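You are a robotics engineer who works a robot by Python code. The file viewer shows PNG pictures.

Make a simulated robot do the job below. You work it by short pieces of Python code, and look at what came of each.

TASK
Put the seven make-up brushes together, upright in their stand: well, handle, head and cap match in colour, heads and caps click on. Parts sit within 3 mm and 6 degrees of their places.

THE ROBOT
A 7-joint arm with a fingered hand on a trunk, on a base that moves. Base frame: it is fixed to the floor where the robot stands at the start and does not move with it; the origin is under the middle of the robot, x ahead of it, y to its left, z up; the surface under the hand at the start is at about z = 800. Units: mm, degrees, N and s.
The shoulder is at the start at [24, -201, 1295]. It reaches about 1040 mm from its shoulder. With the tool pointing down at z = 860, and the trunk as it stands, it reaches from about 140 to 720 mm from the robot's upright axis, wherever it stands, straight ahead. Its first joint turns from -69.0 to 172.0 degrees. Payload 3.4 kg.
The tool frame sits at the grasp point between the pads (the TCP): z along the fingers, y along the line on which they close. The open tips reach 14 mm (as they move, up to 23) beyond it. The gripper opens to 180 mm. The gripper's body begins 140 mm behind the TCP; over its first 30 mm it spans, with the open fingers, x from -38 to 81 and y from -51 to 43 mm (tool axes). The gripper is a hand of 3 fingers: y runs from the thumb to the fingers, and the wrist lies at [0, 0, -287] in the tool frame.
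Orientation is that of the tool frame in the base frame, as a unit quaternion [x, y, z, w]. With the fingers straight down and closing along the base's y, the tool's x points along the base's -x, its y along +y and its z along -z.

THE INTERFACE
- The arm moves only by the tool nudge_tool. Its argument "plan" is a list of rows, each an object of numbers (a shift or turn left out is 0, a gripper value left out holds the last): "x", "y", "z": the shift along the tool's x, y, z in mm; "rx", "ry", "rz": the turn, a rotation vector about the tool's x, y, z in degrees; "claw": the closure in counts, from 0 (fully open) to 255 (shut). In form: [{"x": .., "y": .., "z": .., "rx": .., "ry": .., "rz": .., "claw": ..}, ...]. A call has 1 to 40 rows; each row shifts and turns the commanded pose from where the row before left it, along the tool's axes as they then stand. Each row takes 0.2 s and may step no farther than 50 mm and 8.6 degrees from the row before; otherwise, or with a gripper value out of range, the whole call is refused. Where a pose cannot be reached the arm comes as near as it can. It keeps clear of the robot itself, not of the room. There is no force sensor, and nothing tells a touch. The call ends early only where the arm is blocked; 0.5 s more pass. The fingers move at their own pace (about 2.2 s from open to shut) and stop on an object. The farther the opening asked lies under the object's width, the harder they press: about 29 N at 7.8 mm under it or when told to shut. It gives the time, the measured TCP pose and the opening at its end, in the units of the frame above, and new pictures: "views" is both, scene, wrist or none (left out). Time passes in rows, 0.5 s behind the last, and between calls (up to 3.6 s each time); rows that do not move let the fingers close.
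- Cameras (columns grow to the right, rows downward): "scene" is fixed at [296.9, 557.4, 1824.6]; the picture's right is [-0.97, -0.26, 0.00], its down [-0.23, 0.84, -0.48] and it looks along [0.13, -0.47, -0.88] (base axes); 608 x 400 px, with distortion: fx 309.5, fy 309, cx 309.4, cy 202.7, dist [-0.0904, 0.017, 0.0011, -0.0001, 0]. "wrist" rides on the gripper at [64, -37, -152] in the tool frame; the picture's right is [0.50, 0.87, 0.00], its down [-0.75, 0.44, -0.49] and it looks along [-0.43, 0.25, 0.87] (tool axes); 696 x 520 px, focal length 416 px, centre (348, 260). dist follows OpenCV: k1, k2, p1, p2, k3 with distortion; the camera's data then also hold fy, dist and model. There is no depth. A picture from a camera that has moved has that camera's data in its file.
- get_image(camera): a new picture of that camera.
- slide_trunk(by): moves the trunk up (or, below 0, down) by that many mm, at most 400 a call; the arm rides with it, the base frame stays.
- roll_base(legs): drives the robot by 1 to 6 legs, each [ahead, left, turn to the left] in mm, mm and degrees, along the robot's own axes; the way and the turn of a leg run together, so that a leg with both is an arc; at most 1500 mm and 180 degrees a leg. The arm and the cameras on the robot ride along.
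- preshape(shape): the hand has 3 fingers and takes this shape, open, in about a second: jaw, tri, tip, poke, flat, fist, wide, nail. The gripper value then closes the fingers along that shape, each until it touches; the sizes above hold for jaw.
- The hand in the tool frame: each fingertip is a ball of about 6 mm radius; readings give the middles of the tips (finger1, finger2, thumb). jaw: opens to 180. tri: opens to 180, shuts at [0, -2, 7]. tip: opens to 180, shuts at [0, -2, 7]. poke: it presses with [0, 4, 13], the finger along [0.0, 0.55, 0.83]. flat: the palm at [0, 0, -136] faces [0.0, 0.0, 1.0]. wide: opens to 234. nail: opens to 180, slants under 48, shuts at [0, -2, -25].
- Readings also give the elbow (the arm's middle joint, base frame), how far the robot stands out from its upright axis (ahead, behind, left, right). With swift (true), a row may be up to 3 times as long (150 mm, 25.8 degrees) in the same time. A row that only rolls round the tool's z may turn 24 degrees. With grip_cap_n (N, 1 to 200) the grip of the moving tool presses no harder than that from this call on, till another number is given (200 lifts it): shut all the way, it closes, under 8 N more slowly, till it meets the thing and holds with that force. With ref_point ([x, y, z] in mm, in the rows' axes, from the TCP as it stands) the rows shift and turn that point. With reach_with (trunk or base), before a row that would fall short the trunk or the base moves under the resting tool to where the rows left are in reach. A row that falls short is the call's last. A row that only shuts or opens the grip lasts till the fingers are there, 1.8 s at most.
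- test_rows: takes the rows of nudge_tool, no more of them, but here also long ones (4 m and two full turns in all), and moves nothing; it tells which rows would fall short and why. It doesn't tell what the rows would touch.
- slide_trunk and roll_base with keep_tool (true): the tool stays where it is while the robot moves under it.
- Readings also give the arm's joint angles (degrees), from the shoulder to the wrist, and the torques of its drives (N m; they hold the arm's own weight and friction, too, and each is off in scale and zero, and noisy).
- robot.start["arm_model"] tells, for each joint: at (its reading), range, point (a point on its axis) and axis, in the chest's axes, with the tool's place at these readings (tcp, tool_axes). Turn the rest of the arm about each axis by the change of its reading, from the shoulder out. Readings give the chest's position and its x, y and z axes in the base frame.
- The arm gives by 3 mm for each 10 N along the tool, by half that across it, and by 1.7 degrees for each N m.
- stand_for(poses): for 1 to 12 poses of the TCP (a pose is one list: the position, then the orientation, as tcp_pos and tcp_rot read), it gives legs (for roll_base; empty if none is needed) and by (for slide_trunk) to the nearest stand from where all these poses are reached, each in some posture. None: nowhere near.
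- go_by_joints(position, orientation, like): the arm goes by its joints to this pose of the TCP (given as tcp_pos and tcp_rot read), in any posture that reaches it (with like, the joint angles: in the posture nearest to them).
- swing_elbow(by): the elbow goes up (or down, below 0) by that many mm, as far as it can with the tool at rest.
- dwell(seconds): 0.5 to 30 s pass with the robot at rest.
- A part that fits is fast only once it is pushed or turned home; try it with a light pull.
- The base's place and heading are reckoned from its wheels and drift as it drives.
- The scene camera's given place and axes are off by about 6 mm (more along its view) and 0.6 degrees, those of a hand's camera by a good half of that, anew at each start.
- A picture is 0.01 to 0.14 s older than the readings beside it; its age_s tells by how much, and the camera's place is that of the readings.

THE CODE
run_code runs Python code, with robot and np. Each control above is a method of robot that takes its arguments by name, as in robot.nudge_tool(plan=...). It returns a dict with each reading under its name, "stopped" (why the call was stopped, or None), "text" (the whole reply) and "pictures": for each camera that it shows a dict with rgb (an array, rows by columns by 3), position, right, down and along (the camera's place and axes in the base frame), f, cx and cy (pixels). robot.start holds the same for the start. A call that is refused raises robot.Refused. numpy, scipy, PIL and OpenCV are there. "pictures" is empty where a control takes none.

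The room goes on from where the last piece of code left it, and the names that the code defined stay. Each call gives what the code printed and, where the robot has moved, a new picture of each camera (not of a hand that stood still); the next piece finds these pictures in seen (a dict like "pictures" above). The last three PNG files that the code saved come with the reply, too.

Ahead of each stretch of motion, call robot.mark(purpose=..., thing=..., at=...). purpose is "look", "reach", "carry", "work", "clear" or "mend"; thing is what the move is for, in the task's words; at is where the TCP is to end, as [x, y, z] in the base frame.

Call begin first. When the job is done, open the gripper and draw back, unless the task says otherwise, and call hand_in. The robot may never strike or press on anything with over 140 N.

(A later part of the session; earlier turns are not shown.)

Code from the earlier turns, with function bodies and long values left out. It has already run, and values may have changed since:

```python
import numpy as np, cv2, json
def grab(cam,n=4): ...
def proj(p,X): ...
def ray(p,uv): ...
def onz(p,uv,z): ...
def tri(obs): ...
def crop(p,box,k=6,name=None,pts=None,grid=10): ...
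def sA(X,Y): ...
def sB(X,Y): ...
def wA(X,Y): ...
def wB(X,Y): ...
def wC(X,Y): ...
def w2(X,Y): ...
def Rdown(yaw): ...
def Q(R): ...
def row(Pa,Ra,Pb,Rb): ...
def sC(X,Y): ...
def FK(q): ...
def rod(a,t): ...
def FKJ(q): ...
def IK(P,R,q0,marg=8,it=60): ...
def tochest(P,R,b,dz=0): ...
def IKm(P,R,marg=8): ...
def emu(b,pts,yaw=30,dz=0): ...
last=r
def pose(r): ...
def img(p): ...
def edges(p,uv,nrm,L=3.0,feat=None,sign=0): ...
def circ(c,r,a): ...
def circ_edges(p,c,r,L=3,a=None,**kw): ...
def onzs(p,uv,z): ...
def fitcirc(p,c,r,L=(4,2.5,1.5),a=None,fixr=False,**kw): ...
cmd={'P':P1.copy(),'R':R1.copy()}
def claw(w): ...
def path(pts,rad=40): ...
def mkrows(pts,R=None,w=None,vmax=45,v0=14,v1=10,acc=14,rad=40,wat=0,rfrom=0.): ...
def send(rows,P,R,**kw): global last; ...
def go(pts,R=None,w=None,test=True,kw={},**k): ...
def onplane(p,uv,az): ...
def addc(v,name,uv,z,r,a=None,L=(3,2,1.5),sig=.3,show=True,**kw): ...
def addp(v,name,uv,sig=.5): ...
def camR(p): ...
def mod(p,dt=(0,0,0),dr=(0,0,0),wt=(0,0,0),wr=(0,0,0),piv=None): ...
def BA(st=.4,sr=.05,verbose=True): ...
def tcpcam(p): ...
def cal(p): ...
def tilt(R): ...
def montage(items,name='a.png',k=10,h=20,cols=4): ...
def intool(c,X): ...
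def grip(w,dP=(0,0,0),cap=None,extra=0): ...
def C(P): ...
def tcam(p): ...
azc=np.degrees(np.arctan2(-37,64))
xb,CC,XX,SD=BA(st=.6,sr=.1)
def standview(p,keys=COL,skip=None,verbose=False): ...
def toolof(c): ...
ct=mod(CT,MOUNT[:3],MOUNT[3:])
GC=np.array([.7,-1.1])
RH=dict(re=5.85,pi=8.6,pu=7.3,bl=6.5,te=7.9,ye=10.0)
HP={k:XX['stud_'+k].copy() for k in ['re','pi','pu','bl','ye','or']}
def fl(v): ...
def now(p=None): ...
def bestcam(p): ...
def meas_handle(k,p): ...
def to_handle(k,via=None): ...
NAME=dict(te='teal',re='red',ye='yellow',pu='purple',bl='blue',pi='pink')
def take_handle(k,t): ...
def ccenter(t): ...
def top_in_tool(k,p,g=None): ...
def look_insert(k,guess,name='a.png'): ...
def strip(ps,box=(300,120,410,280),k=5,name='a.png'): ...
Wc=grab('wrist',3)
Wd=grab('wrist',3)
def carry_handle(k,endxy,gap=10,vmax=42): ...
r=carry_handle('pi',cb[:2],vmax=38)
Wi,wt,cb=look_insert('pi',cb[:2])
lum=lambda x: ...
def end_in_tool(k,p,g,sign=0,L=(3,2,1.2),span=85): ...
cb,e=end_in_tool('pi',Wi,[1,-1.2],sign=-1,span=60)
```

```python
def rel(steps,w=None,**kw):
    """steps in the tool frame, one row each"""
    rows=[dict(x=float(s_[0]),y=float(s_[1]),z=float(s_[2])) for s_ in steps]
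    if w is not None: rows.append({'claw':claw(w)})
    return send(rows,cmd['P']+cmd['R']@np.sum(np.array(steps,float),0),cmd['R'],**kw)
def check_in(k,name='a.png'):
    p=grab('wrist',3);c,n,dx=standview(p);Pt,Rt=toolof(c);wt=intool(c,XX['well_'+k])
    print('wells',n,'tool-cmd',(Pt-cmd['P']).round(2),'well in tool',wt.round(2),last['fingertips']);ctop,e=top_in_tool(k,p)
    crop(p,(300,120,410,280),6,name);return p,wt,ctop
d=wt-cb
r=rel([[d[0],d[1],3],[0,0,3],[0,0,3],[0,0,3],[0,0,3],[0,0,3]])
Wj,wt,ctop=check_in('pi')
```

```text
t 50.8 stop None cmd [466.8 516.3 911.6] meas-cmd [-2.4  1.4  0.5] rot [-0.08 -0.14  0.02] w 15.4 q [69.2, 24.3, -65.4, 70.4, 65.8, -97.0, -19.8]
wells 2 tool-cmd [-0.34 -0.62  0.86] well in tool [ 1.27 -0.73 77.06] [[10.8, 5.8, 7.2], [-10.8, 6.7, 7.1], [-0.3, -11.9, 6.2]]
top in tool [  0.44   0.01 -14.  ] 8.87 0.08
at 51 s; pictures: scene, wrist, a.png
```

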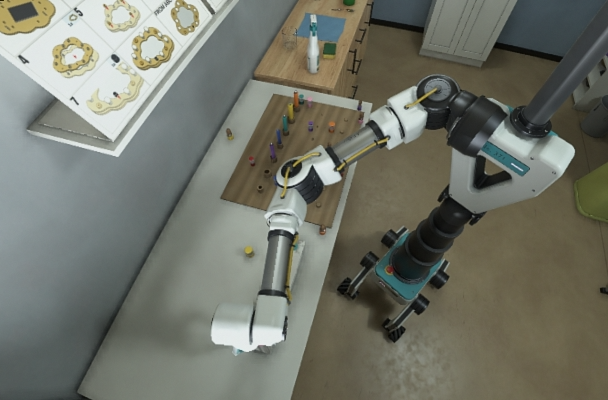

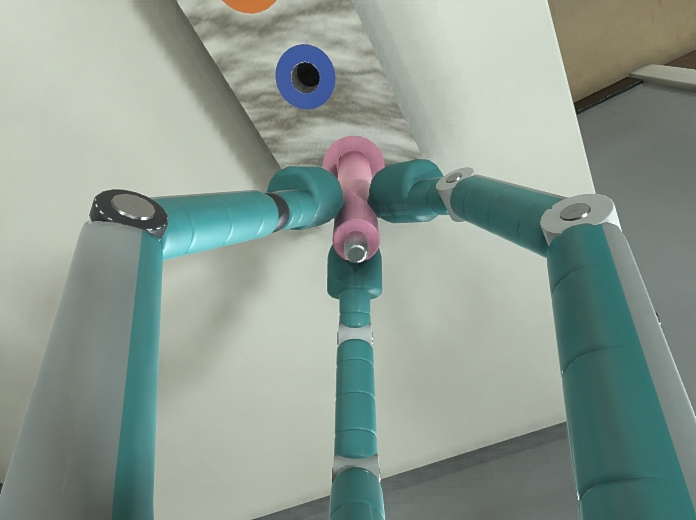

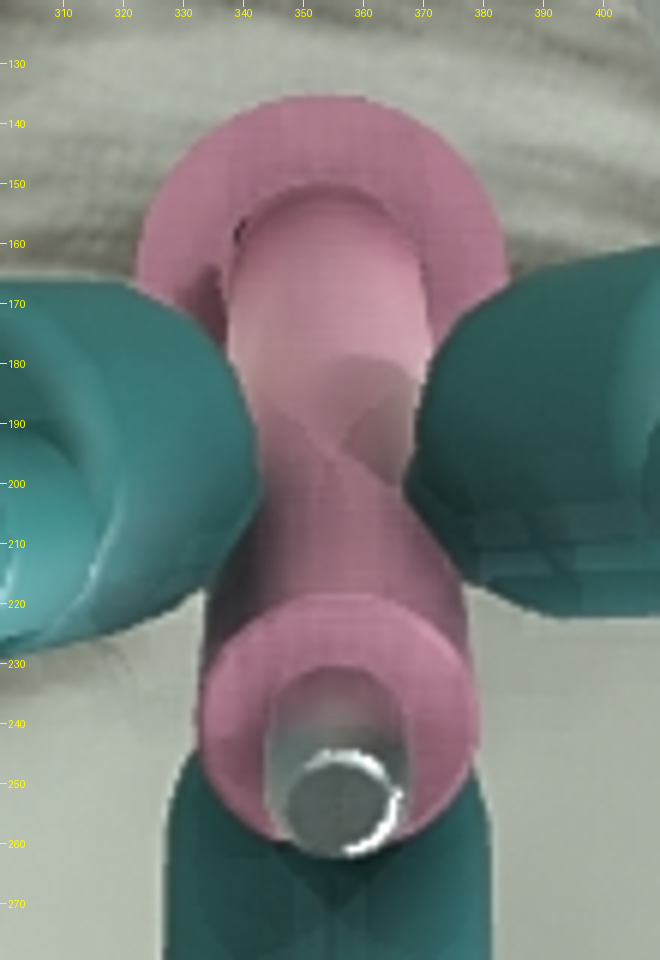

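```python
def seat_release(k,wt,ctop,nxt=None):
    d=wt-np.array([(ctop[0]*1+wt[0])/2,(ctop[1]*1+wt[1])/2,59.0]);n=int(np.ceil(d[2]/5))
    st=np.array([1.]*(n-1)+[.5]);st/=st.sum()
    r=rel([d*f for f in st])
    robot.mark(purpose='clear',thing=NAME[k]+' handle',at=fl(now()))
    r=grip(2*RH[k]+20)
    p=grab('wrist',3);c,n,dx=standview(p)
    cc,rr,q,e=fitcirc(c,XX['well_'+k]+[0,0,73.8],RH[k],L=(7,4,2,1.5),a=np.radians(240+np.linspace(-140,140,60)))
    print('placed top - well',(cc-XX['well_'+k]).round(2),'r',round(rr,2),'q',round(q,2));crop(p,(300,120,410,280),5,'b.png',pts=e)
    return p
def to_handle(k,via=None):
    robot.mark(purpose='reach',thing=NAME[k]+' handle',at=fl([HP[k][0],HP[k][1],895]))
    p0=cmd['P'].copy();g=cmd['R']@np.r_[GC,0]
    tg=C([HP[k][0],HP[k][1],956])-g;z=C([0,0,988])[2]
    pts=[[p0[0],p0[1],z]]+([[580,60,z]] if tg[1]<-100 else [])+[[tg[0],tg[1],z],tg]
    return go(pts,w=2*RH[k]+22,v0=16,acc=15,vmax=48,v1=8,rad=[32]+[120]*(len(pts)-3)+[28],wat=3)
GC=np.array([.6,-.5])
Pp=seat_release('pi',wt,ctop)
r=to_handle('pu')
Wp=grab('wrist',3);cc,t=meas_handle('pu',Wp)
```

```text
t 52.1 stop None cmd [466.6 515.8 893.6] meas-cmd [-0.6  0.6  2.4] rot [-0.08 -0.14  0.02] w 15.3 q [68.0, 24.0, -65.8, 69.5, 64.9, -95.5, -20.3]
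t 53.2 stop None cmd [466.6 515.8 893.6] meas-cmd [-1.3 -0.1  2. ] rot [-0.08 -0.14  0.02] w 37.0 q [67.9, 24.0, -65.8, 69.5, 64.9, -95.4, -20.3]
tips [[21.1, 11.9, 7.3], [-21.3, 12.5, 6.6], [-0.1, -23.7, 6.3]]
placed top - well [ 0.63  0.26 73.8 ] r 8.88 q 0.07
t 58.0 stop None cmd [ 638.1 -143.4  954.7] meas-cmd [-3.3 -0.5  3.2] rot [-0.08 -0.14  0.02] w 37.0 q [52.5, 120.4, -76.5, 119.1, 96.5, -63.3, -60.5]
pu top [ 636.41 -145.54  908.8 ] r 7.4 q 0.1 tool [ 0.05 -1.   47.16]
at 58 s; pictures: scene, wrist, b.png, a.png
```

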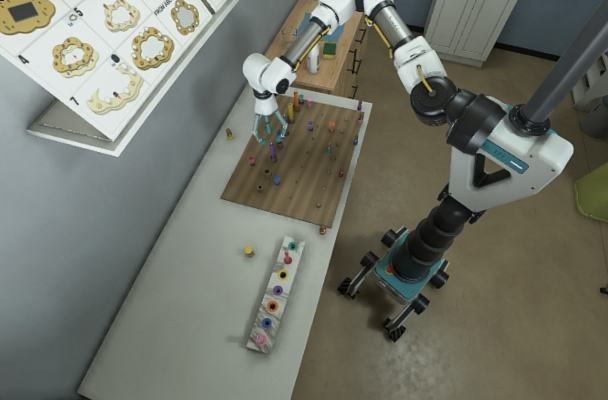

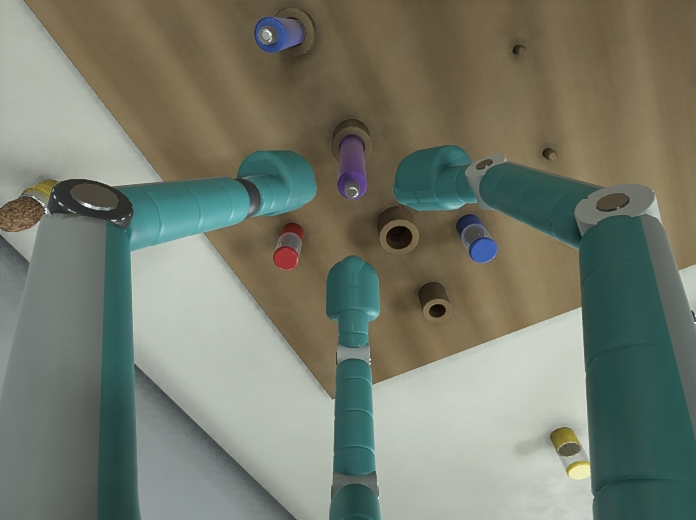

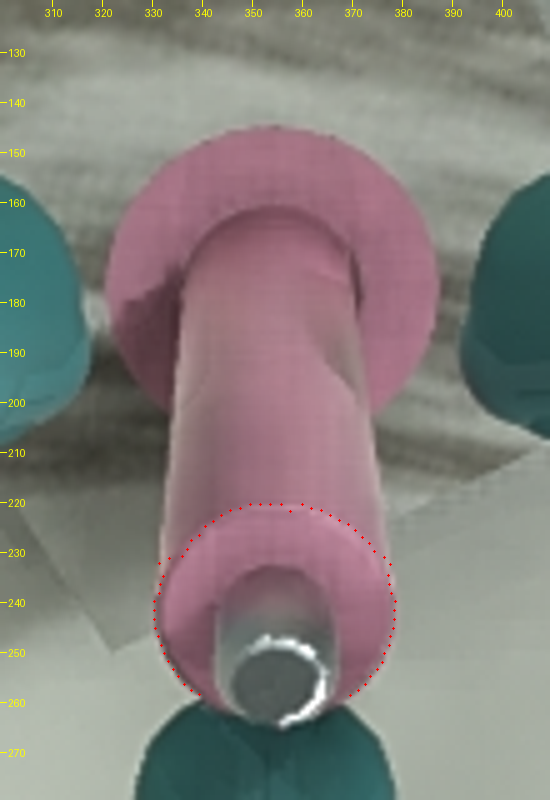

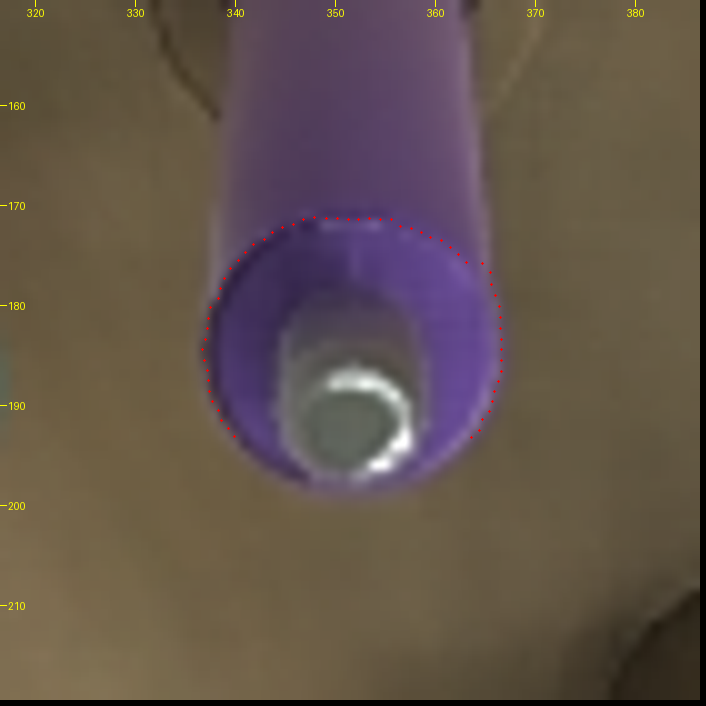

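```python
HOV={'pu':Wp};RH['pu']=7.4
def take_handle(k,t):
    d=cmd['R']@np.array([t[0]-GC[0],t[1]-GC[1],t[2]+14])
    rows,P,R=mkrows([cmd['P']+[d[0],d[1],-20],cmd['P']+d],vmax=24,v0=12,v1=5,acc=8,rad=12)
    rows[-1]['claw']=claw(2*RH[k]+10);rows+=[{'x':0.},{'claw':claw(2*RH[k]-7)},{'x':0.}]
    r=send(rows,P,R,grip_cap_n=6);print(r['fingertips'],ccenter(r['fingertips']))
    p=grab('wrist',3);c_,e=top_in_tool(k,p)
    tc=tcam(p);cs,rs,q,e2=fitcirc(tc,[.5,-.5,63],RH[k]+5.9,L=(5,3,1.5),a=np.radians(azc+np.linspace(-65,65,40)),fixr=True);print('socket',cs.round(2),round(q,2))
    crop(p,(300,120,410,280),6,'a.png',pts=np.r_[e,e2])
    return p,c_,cs
Wg,ctop,cs=take_handle('pu',t)
```

```text
t 60.8 stop None cmd [ 638.9 -143.6  893.5] meas-cmd [-1.8  0.1  2.4] rot [-0.08 -0.14  0.02] w 13.9 q [49.9, 116.0, -83.1, 117.1, 91.5, -55.1, -58.3]
[[9.4, 6.3, 6.3], [-10.3, 6.4, 6.6], [0.5, -12.0, 6.9]] (array([-0.5, -0.2]), np.float64(11.8))
top in tool [  0.82  -1.42 -14.  ] 7.21 0.12
socket [ 0.47  0.32 63.  ] 0.11
at 61 s; pictures: scene, wrist, a.png
```

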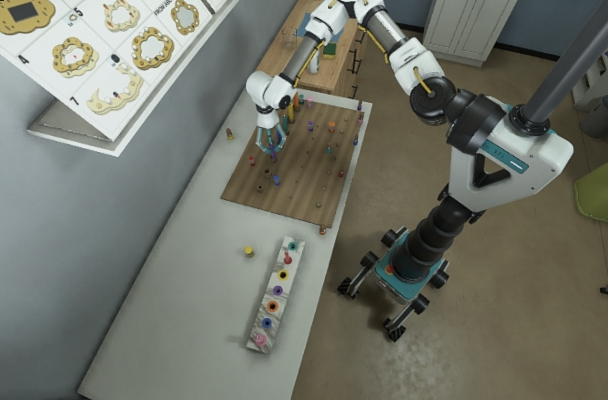

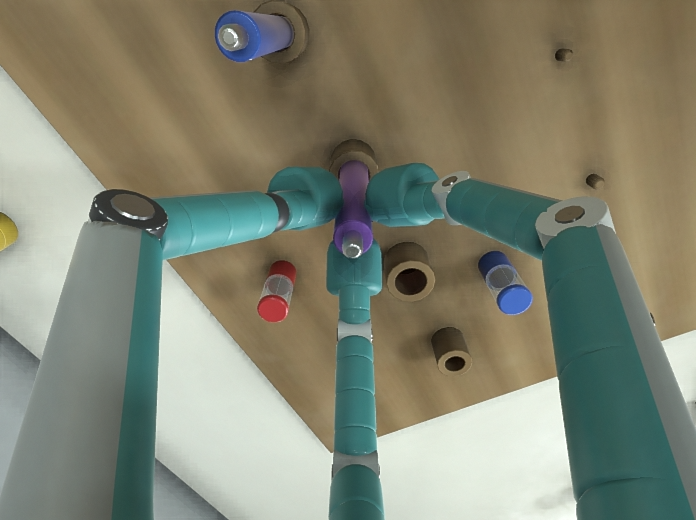

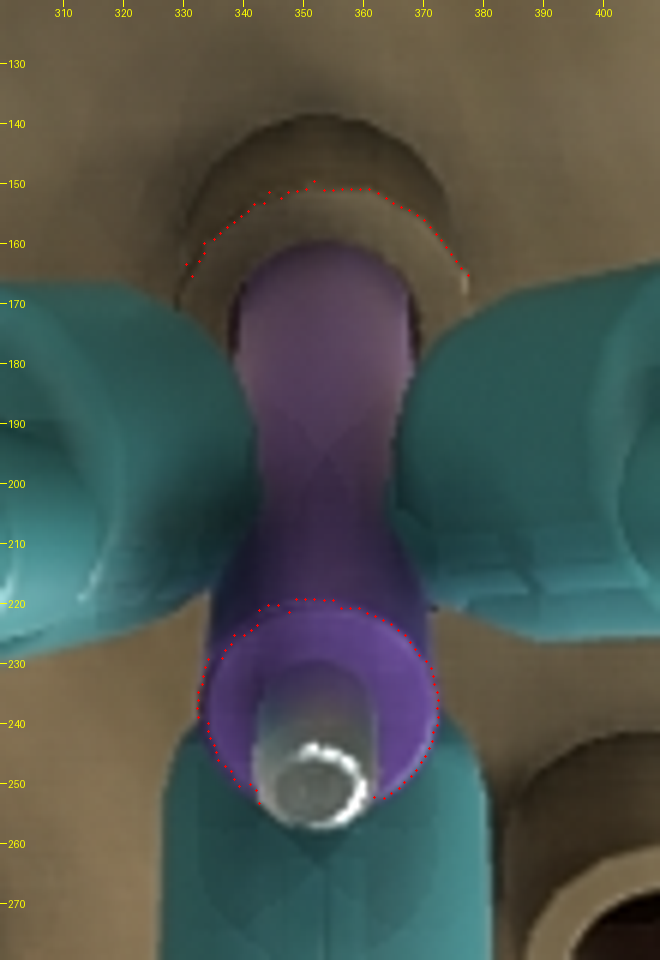

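```python
def carry_handle(k,endxy,gap=10,vmax=44):
    w=XX['well_'+k];robot.mark(purpose='carry',thing=NAME[k]+' handle',at=fl([w[0],w[1],895]))
    tg=C(w-cmd['R']@np.r_[endxy,85.5+gap])-[.5,.4,0];p0=cmd['P'].copy()
    side=np.array([tg[0]+80,tg[1]-40,C([0,0,966])[2]])
    pts=[[p0[0],p0[1],C([0,0,975])[2]],side,tg+[0,0,32],tg]
    if p0[1]<-100: pts.insert(1,[605,40,C([0,0,972])[2]])
    rad=[35]+[120]*(len(pts)-4)+[45,20]
    return go(pts,v0=8,acc=9,vmax=vmax,v1=5,rad=rad)
def look_insert(k,guess,sign=-1,name='a.png'):
    p=grab('wrist',4);c,n,dx=standview(p);Pt,Rt=toolof(c);wt=intool(c,XX['well_'+k])
    print('wells',n,'tool-cmd',(Pt-cmd['P']).round(2),'tilt',tilt(Rt),'well in tool',wt.round(2),last['fingertips'])
    ctop,e1=top_in_tool(k,p);cb,e2=end_in_tool(k,p,guess,sign=sign,span=60,L=(3.5,2,1.2))
    crop(p,(315,125,390,195),12,name,pts=e2);print('corr',(wt-cb).round(2))
    return p,wt,cb
r=carry_handle('pu',[.4,0])
Wi,wt,cb=look_insert('pu',[.4,0])
```

```text
t 65.4 stop None cmd [462.3 360.  929.8] meas-cmd [-2.   0.6  2.2] rot [-0.08 -0.14  0.02] w 13.9 q [60.8, 48.2, -61.8, 107.4, 72.1, -100.3, -7.5]
wells 5 tool-cmd [-1.18 -0.48  1.25] tilt [0.24 0.08] well in tool [ 1.24 -0.83 95.44] [[9.4, 6.3, 6.3], [-10.6, 4.4, 7.1], [0.5, -12.0, 6.9]]
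top in tool [  0.67  -1.65 -14.  ] 7.28 0.14
end [ 2.42 -0.99 81.5 ] 0.07
corr [-1.17  0.16 13.94]
at 65 s; pictures: scene, wrist, a.png
```

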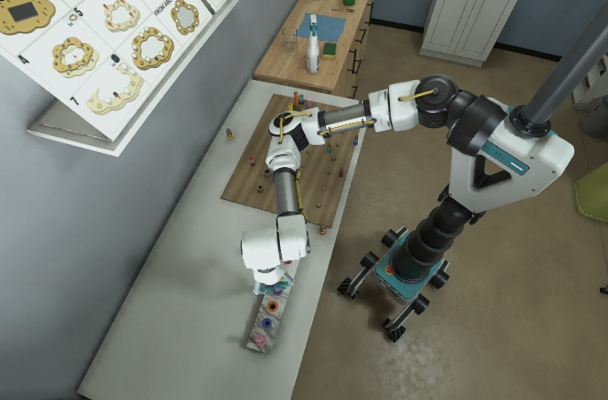

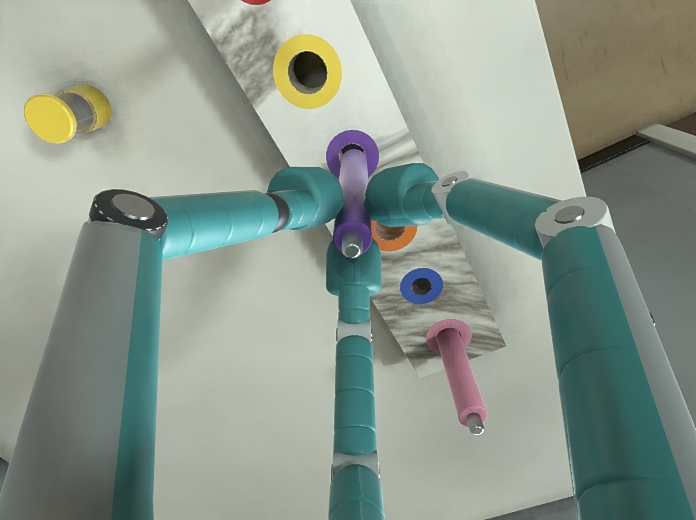

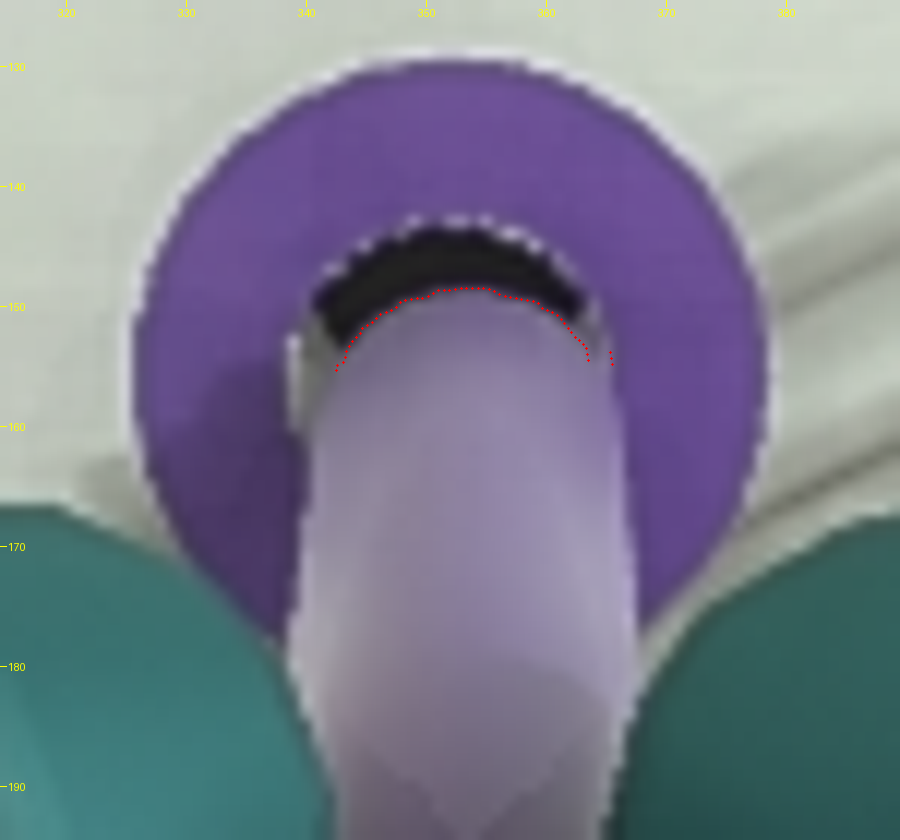

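```python
def enter(k,wt,cb,bias=(-.3,.2)):
    d=wt-cb-np.r_[bias,0];dz=wt[2]-77.5
    r=rel([[d[0],d[1],dz*.2],[0,0,dz*.2],[0,0,dz*.2],[0,0,dz*.2],[0,0,dz*.2]])
    return check_in(k)
Wj,wt,ctop=enter('pu',wt,cb)
```

```text
t 67.5 stop None cmd [463.  360.4 911.9] meas-cmd [-1.8  0.5  1.3] rot [-0.08 -0.14  0.02] w 13.2 q [59.2, 48.1, -62.5, 106.7, 70.6, -98.5, -8.1]
wells 5 tool-cmd [-1.18 -1.46  0.83] well in tool [ 1.41  0.16 77.08] [[10.1, 5.8, 7.5], [-10.6, 4.4, 7.1], [0.5, -12.0, 6.9]]
top in tool [  1.07  -1.88 -14.  ] 7.28 0.14
at 67 s; pictures: scene, wrist, a.png
```

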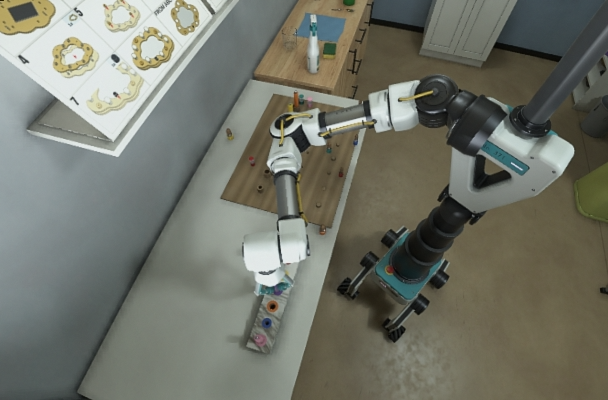

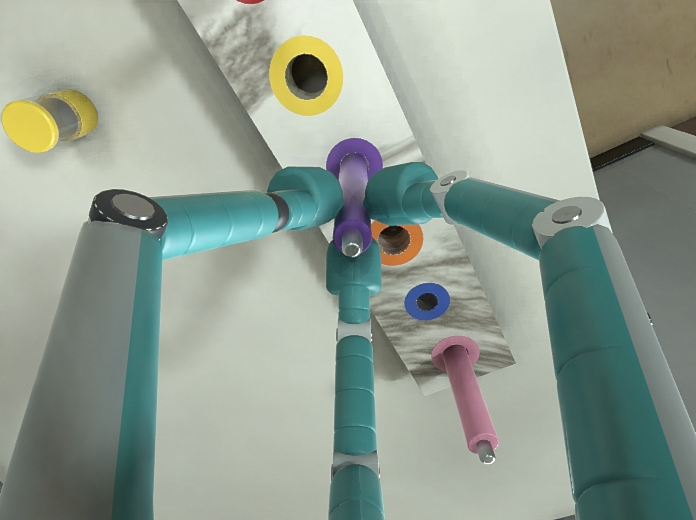

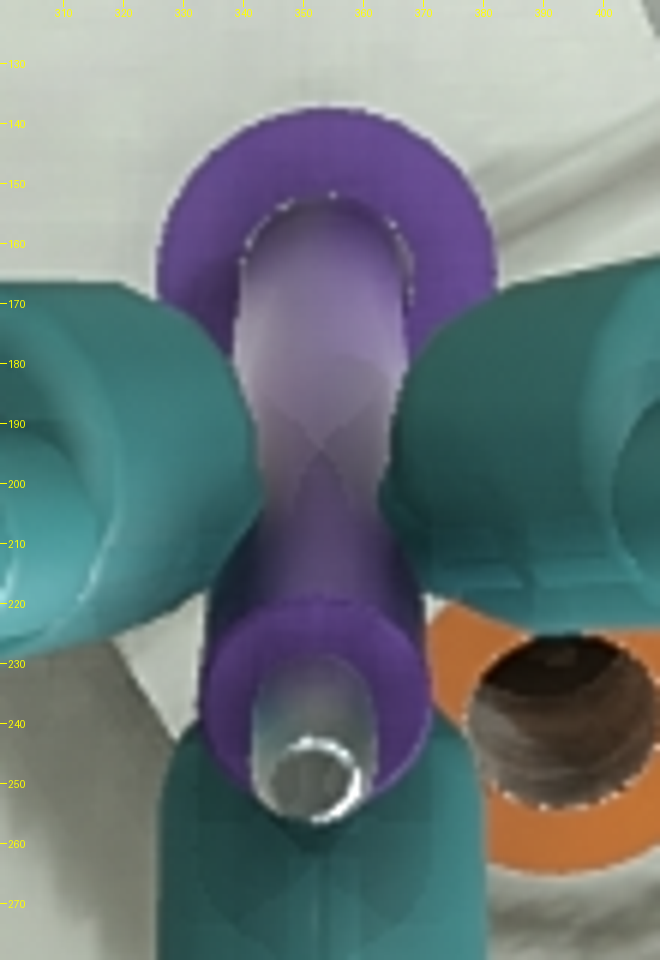

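```python
SV={'pu_in':Wj,'pu_h':Wi}
Pp=seat_release('pu',wt,ctop);SV['pu_rel']=Pp
r=to_handle('bl')
Wp=grab('wrist',3);HOV['bl']=Wp;cc,t=meas_handle('bl',Wp)
```

```text
t 68.5 stop None cmd [462.4 361.2 893.8] meas-cmd [-1.9 -0.   3.8] rot [ 0.03 -0.11  0.02] w 13.3 q [58.0, 47.8, -63.1, 105.9, 69.2, -97.0, -8.4]
t 69.8 stop None cmd [462.4 361.2 893.8] meas-cmd [-1.9 -0.9  1.3] rot [-0.08 -0.14  0.02] w 35.2 q [57.8, 47.8, -63.2, 105.9, 69.1, -96.9, -8.4]
tips [[20.3, 10.7, 6.6], [-20.8, 11.8, 7.0], [0.1, -24.2, 7.0]]
placed top - well [ 0.82  0.15 73.8 ] r 7.44 q 0.06
t 74.6 stop None cmd [ 636.2 -218.   954.7] meas-cmd [-2.7 -1.4  3.6] rot [-0.08 -0.14  0.02] w 34.8 q [54.7, 126.4, -83.0, 116.5, 99.2, -60.5, -70.9]
bl top [ 634.49 -221.52  908.8 ] r 6.71 q 0.11 tool [ 0.98 -1.24 47.1 ]
at 75 s; pictures: scene, wrist, b.png, a.png
```

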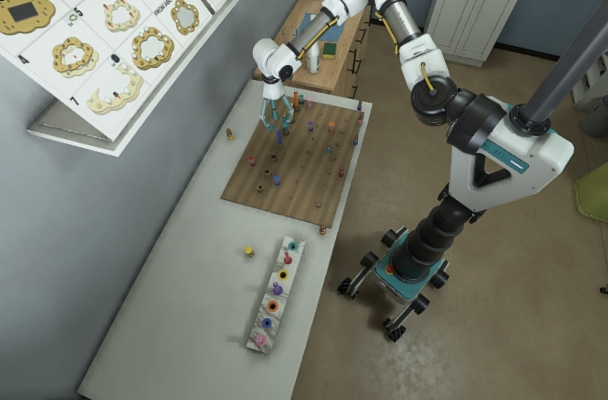

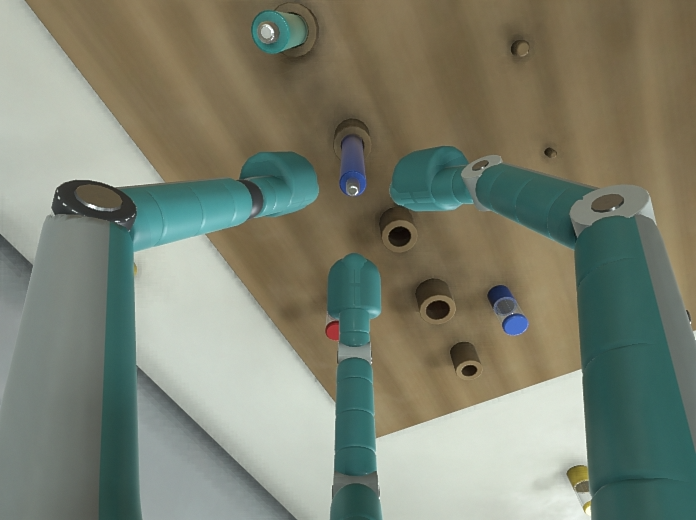

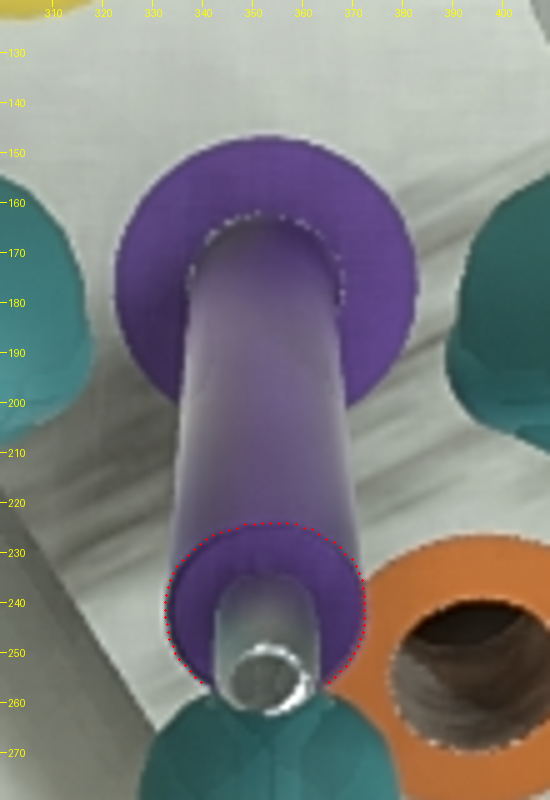

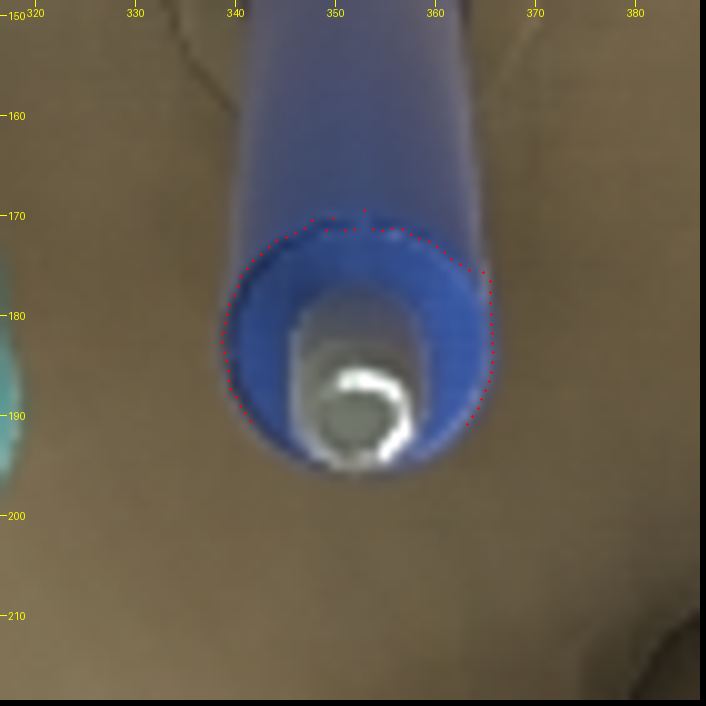

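```python
RH['bl']=6.7
def grip_ok(k,ctop):
    c,R=ccenter(last['fingertips']);return np.hypot(*(ctop[:2]-GC))<2.2 and abs(last['gripper_width']-2*RH[k])<3
Wg,ctop,cs=take_handle('bl',t);crop(Wg,(300,120,410,280),5,'b.png')
assert grip_ok('bl',ctop)
g=cs[:2]+[.7,-.6]
r=carry_handle('bl',g)
Wi,wt,cb=look_insert('bl',g)
```

```text
t 77.2 stop None cmd [ 636.3 -218.8  893.6] meas-cmd [-2.6 -0.   1.3] rot [-0.08 -0.14  0.02] w 12.7 q [54.5, 121.7, -90.8, 114.5, 94.4, -53.0, -68.8]
[[9.4, 5.6, 7.1], [-10.4, 6.3, 5.9], [0.1, -9.8, 5.9]] (array([-0.7,  1.2]), np.float64(11.0))
top in tool [  0.43   0.33 -14.  ] 6.51 0.09
socket [ 0.79  0.37 63.  ] 0.13
t 83.3 stop None cmd [466.5 465.  929.5] meas-cmd [-1.1 -1.   1.8] rot [-0.08 -0.14  0.02] w 10.1 q [67.9, 33.5, -65.3, 85.5, 69.4, -99.4, -14.0]
wells 2 tool-cmd [-0.47 -1.81  2.74] tilt [ 0.22 -0.02] well in tool [ 2.18  0.57 96.93] [[8.9, 5.8, 7.2], [-11.5, 6.2, 7.1], [0.2, -9.5, 7.0]]
top in tool [  0.05  -0.55 -14.  ] 6.52 0.11
end [ 2.26  0.45 81.5 ] 0.06
corr [-0.08  0.13 15.43]
at 83 s; pictures: scene, wrist, b.png, a.png
```

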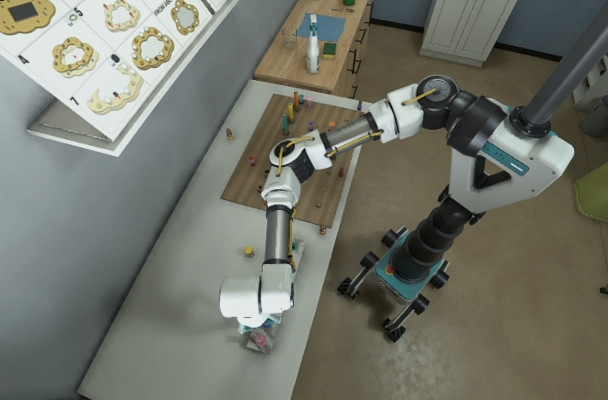

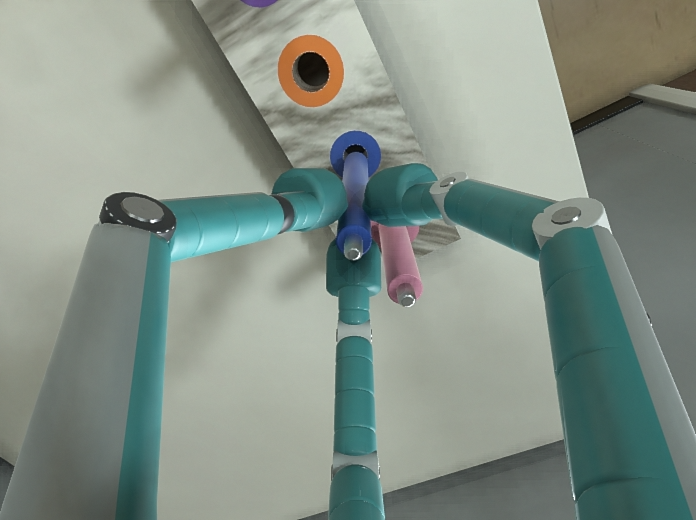

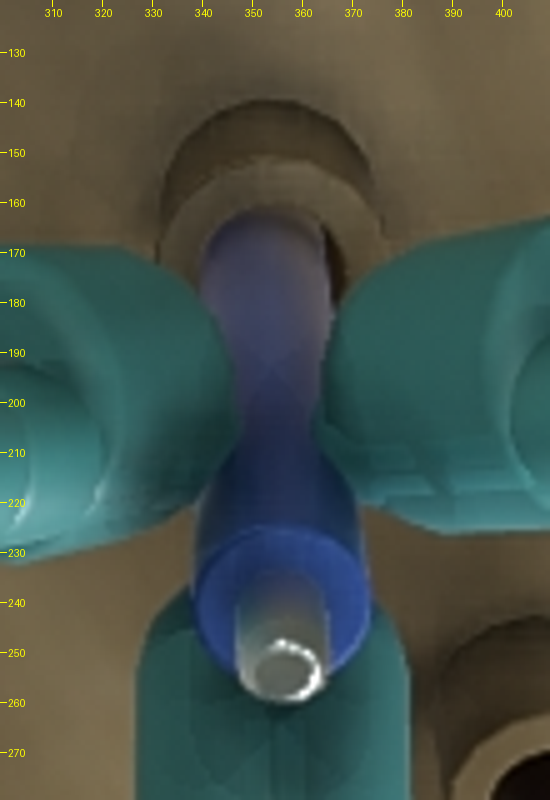

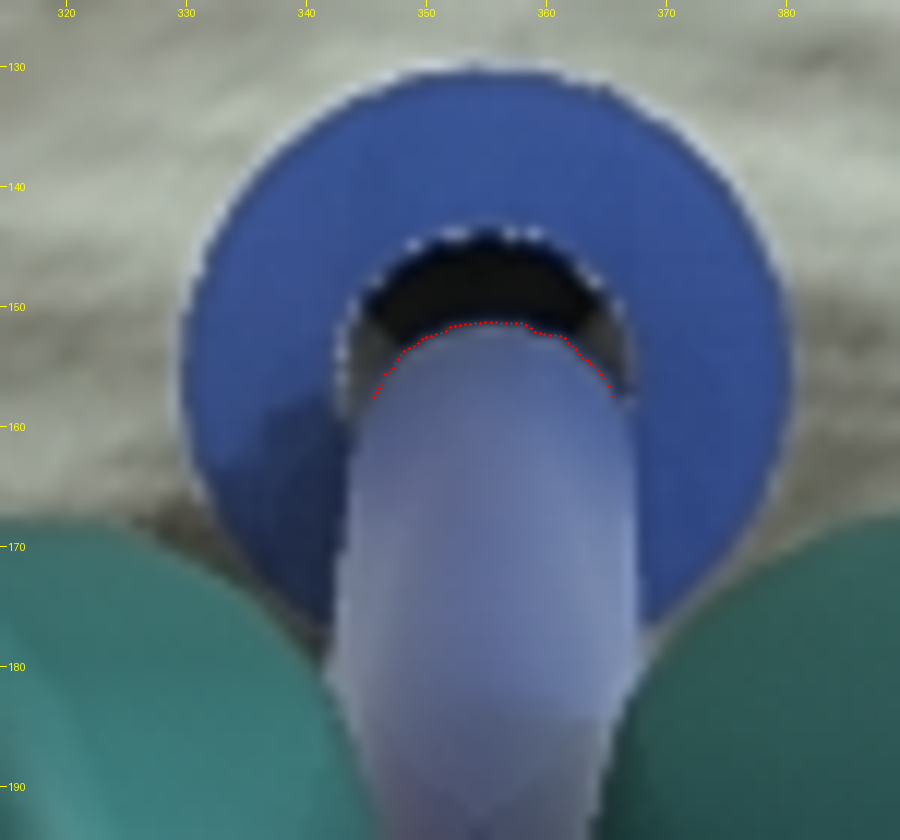

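```python
def seat_release(k,wt,ctop):
    d=wt-np.array([(ctop[0]+wt[0])/2,(ctop[1]+wt[1])/2,59.3]);n=int(np.ceil(d[2]/5))
    st=np.array([1.]*(n-1)+[.5]);st/=st.sum()
    r=rel([d*f for f in st])
    robot.mark(purpose='clear',thing=NAME[k]+' handle',at=fl(now()))
    r=grip(2*RH[k]+14)
    p=grab('wrist',3);c,n,dx=standview(p)
    cc,rr,q,e=fitcirc(c,XX['well_'+k]+[0,0,73.8],RH[k],L=(7,4,2,1.5),a=np.radians(240+np.linspace(-140,140,60)))
    print('placed top - well',(cc-XX['well_'+k]).round(2),'r',round(rr,2),'q',round(q,2));crop(p,(300,120,410,280),5,'b.png',pts=e)
    SV[k+'_rel']=p
    return p
def finish_handle(k,wt,cb,nxt):
    c0,_=top_in_tool(k,Wi);SV[k+'_h']=Wi
    Wj,wt,ctop=enter(k,wt,cb);SV[k+'_in']=Wj;crop(Wj,(300,120,410,280),5,'c.png')
    assert np.linalg.norm(ctop-c0)<1.3 and wt[2]<79, 'check entry'
    seat_release(k,wt,ctop)
    if nxt:
        r=to_handle(nxt);p=grab('wrist',3);HOV[nxt]=p;return meas_handle(nxt,p)
cc,t=finish_handle('bl',wt,cb,'te')
```

```text
top in tool [  0.05  -0.55 -14.  ] 6.52 0.11
t 84.7 stop None cmd [466.3 464.9 910.1] meas-cmd [-2.3 -0.9  1.9] rot [-0.08 -0.14  0.02] w 10.2 q [66.4, 33.3, -65.9, 84.9, 68.3, -97.8, -14.4]
wells 3 tool-cmd [-0.21 -2.08 -0.05] well in tool [ 1.79  1.12 74.71] [[8.9, 5.3, 6.8], [-10.1, 6.5, 7.6], [-0.3, -10.6, 6.7]]
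top in tool [  0.32  -0.86 -14.  ] 6.53 0.12
t 86.0 stop None cmd [465.2 465.4 894.7] meas-cmd [-2.1  0.   2.9] rot [-0.08 -0.14  0.02] w 9.9 q [65.4, 32.9, -66.3, 84.1, 67.4, -96.5, -14.7]
t 87.3 stop None cmd [465.2 465.4 894.7] meas-cmd [-2.2 -0.1  1.7] rot [-0.08 -0.14  0.02] w 27.0 q [65.3, 32.9, -66.3, 84.1, 67.4, -96.4, -14.7]
tips [[16.8, 9.9, 6.4], [-17.1, 9.8, 6.5], [-0.8, -21.2, 6.9]]
placed top - well [ 0.25  0.63 73.8 ] r 6.77 q 0.07
t 92.8 stop None cmd [ 633.8 -292.9  954.7] meas-cmd [-3.1 -1.6  1.4] rot [-0.08 -0.14  0.02] w 37.8 q [60.5, 131.0, -89.3, 111.6, 100.7, -61.9, -81.9]
te top [ 630.8  -295.95  908.8 ] r 7.99 q 0.21 tool [ 1.86 -0.69 47.51]
at 93 s; pictures: scene, wrist, c.png, b.png, a.png
```

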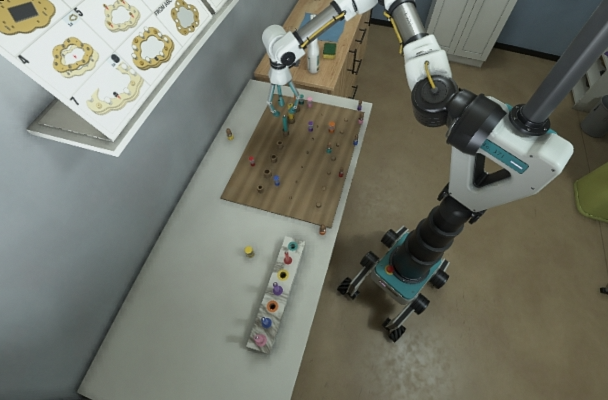

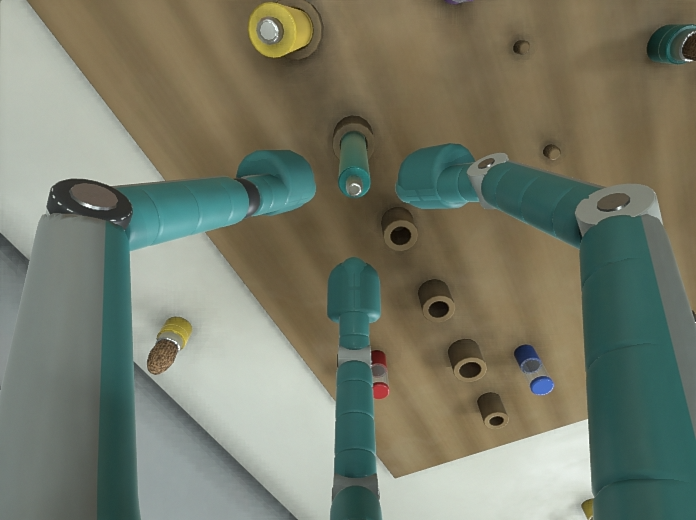

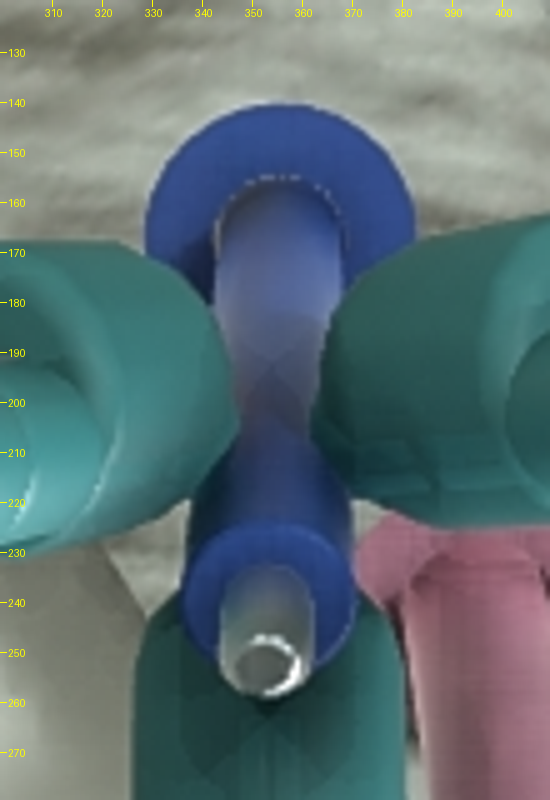

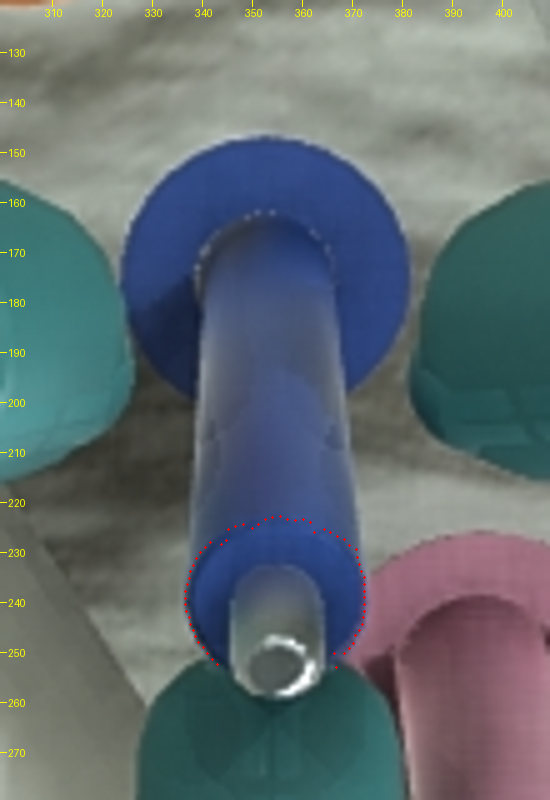

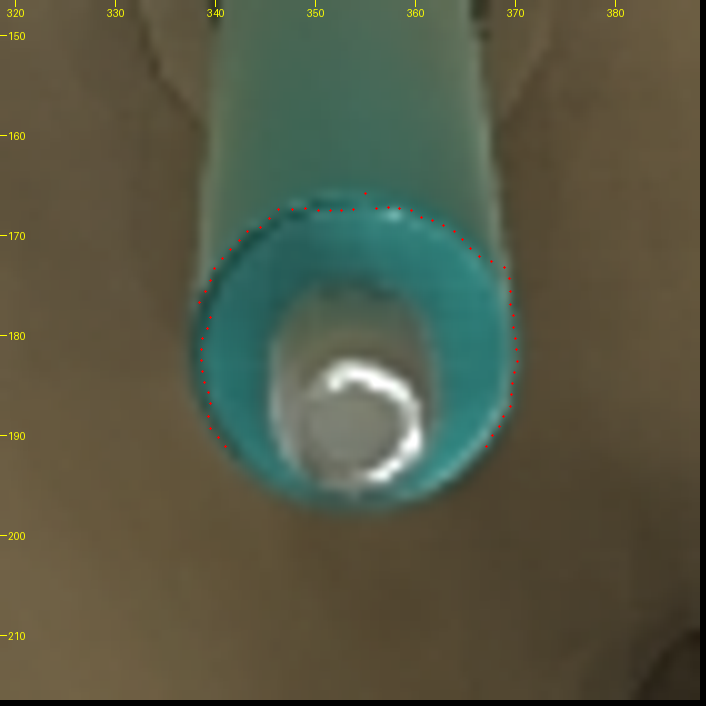

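```python
RH['te']=8.0
Wg,ctop,cs=take_handle('te',t);crop(Wg,(300,120,410,280),5,'b.png');HOV['te_g']=Wg
assert grip_ok('te',ctop)
g=cs[:2]+[.7,-.6]
r=carry_handle('te',g)
Wi,wt,cb=look_insert('te',g)
```

```text
t 95.4 stop None cmd [ 632.9 -293.7  893.2] meas-cmd [-1.5 -0.1  1.9] rot [-0.08 -0.14  0.02] w 13.9 q [60.5, 126.6, -97.6, 109.9, 97.1, -53.7, -80.2]
[[9.7, 5.8, 7.2], [-11.3, 6.5, 7.3], [-0.3, -11.7, 6.9]] (array([-1. ,  0.3]), np.float64(12.0))
top in tool [  0.28   0.21 -14.  ] 8.02 0.15
socket [ 0.24  0.34 63.  ] 0.18
t 100.8 stop None cmd [457.6 204.2 930.5] meas-cmd [-1.8  1.   3. ] rot [ 0.    0.   -0.09] w 14.0 q [56.8, 73.5, -64.8, 131.5, 77.9, -90.6, -4.1]
wells 6 tool-cmd [-1.65 -1.13  0.33] tilt [-0.09 -0.08] well in tool [ 0.45 -0.82 94.53] [[9.7, 5.8, 7.2], [-11.3, 6.5, 7.3], [-0.3, -11.7, 6.9]]
top in tool [ -0.49  -0.17 -14.  ] 8.0 0.14
end [ 2.09 -1.58 81.5 ] 0.05
corr [-1.65  0.76 13.03]
at 101 s; pictures: scene, wrist, b.png, a.png
```

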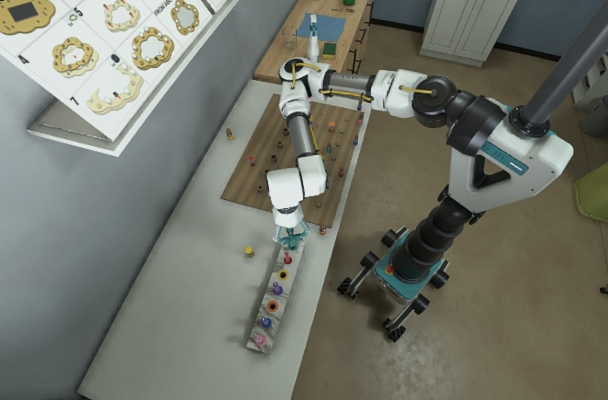

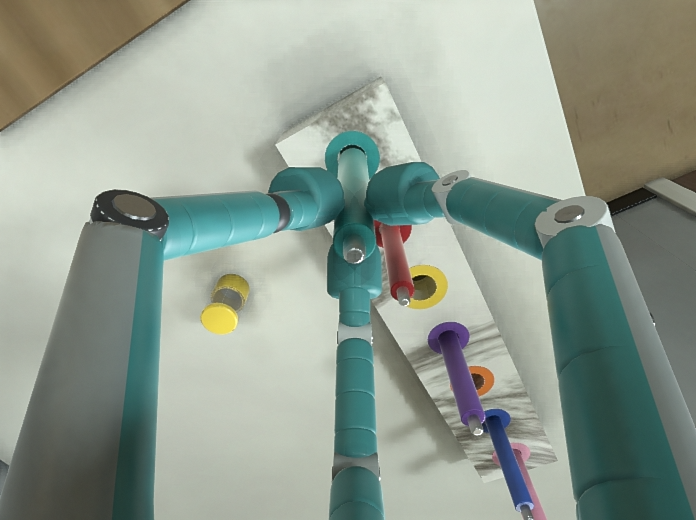

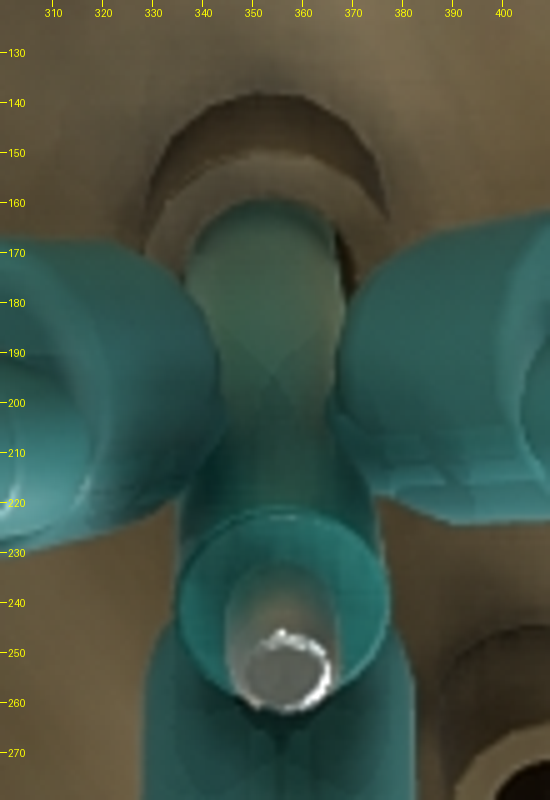

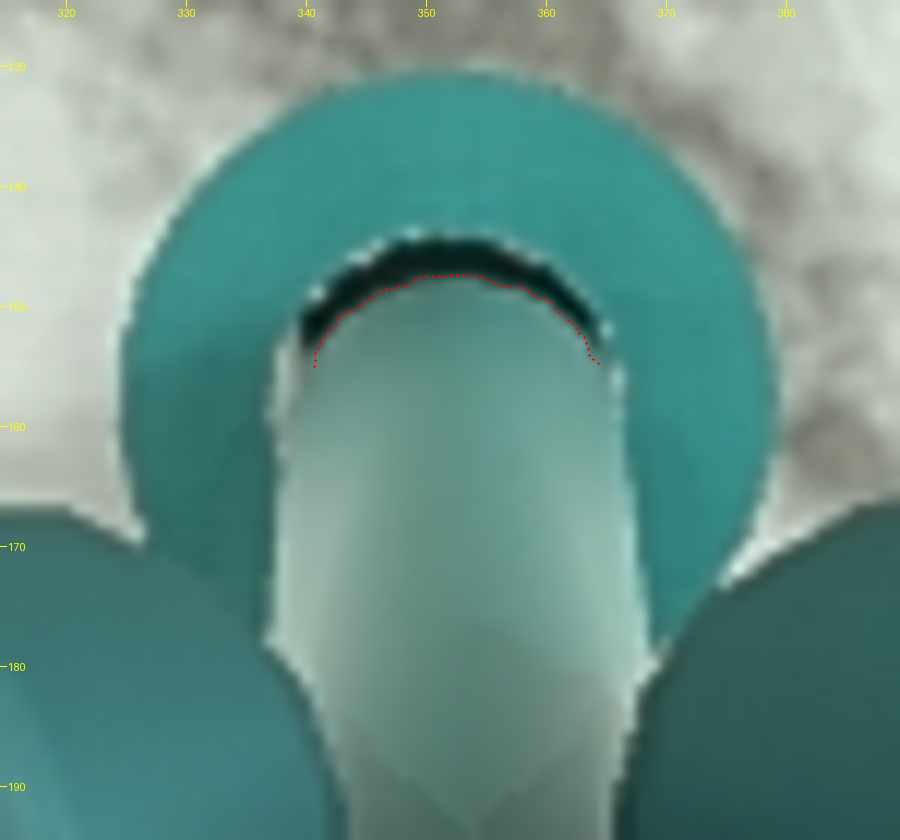

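```python
cc,t=finish_handle('te',wt,cb,'ye')
```

```text
top in tool [ -0.49  -0.17 -14.  ] 8.0 0.14
t 102.2 stop None cmd [458.4 205.4 913.5] meas-cmd [-1.8 -0.8  1. ] rot [-0.03  0.11 -0.09] w 14.0 q [55.1, 73.1, -65.7, 130.5, 75.8, -88.9, -4.6]
wells 6 tool-cmd [-0.77 -1.83  0.21] well in tool [ 2.08 -0.31 77.39] [[9.7, 5.8, 7.2], [-11.3, 6.5, 7.3], [-0.3, -11.7, 6.9]]
top in tool [ -0.52  -0.3  -14.  ] 7.97 0.18
t 103.5 stop None cmd [457.3 204.7 895.4] meas-cmd [-1.8 -0.   1.8] rot [ 0.    0.   -0.09] w 14.0 q [53.3, 72.7, -66.8, 129.9, 73.5, -87.1, -4.6]
t 104.8 stop None cmd [457.3 204.7 895.4] meas-cmd [-2.1 -0.2  1.7] rot [-0.03  0.11 -0.09] w 31.3 q [53.3, 72.7, -66.8, 130.0, 73.5, -87.1, -4.5]
tips [[17.3, 10.0, 7.2], [-17.7, 11.0, 6.3], [-0.4, -21.0, 7.0]]
placed top - well [-0.19 -0.41 73.8 ] r 8.11 q 0.05
t 109.6 stop None cmd [ 631.5 -367.8  954.7] meas-cmd [-2.5 -1.   0.9] rot [ 0.    0.   -0.09] w 42.2 q [65.0, 134.0, -94.0, 104.4, 102.5, -63.8, -93.1]
ye top [ 628.38 -370.38  908.8 ] r 10.09 q 0.1 tool [ 0.92 -0.18 47.12]
at 110 s; pictures: scene, wrist, c.png, b.png, a.png
```

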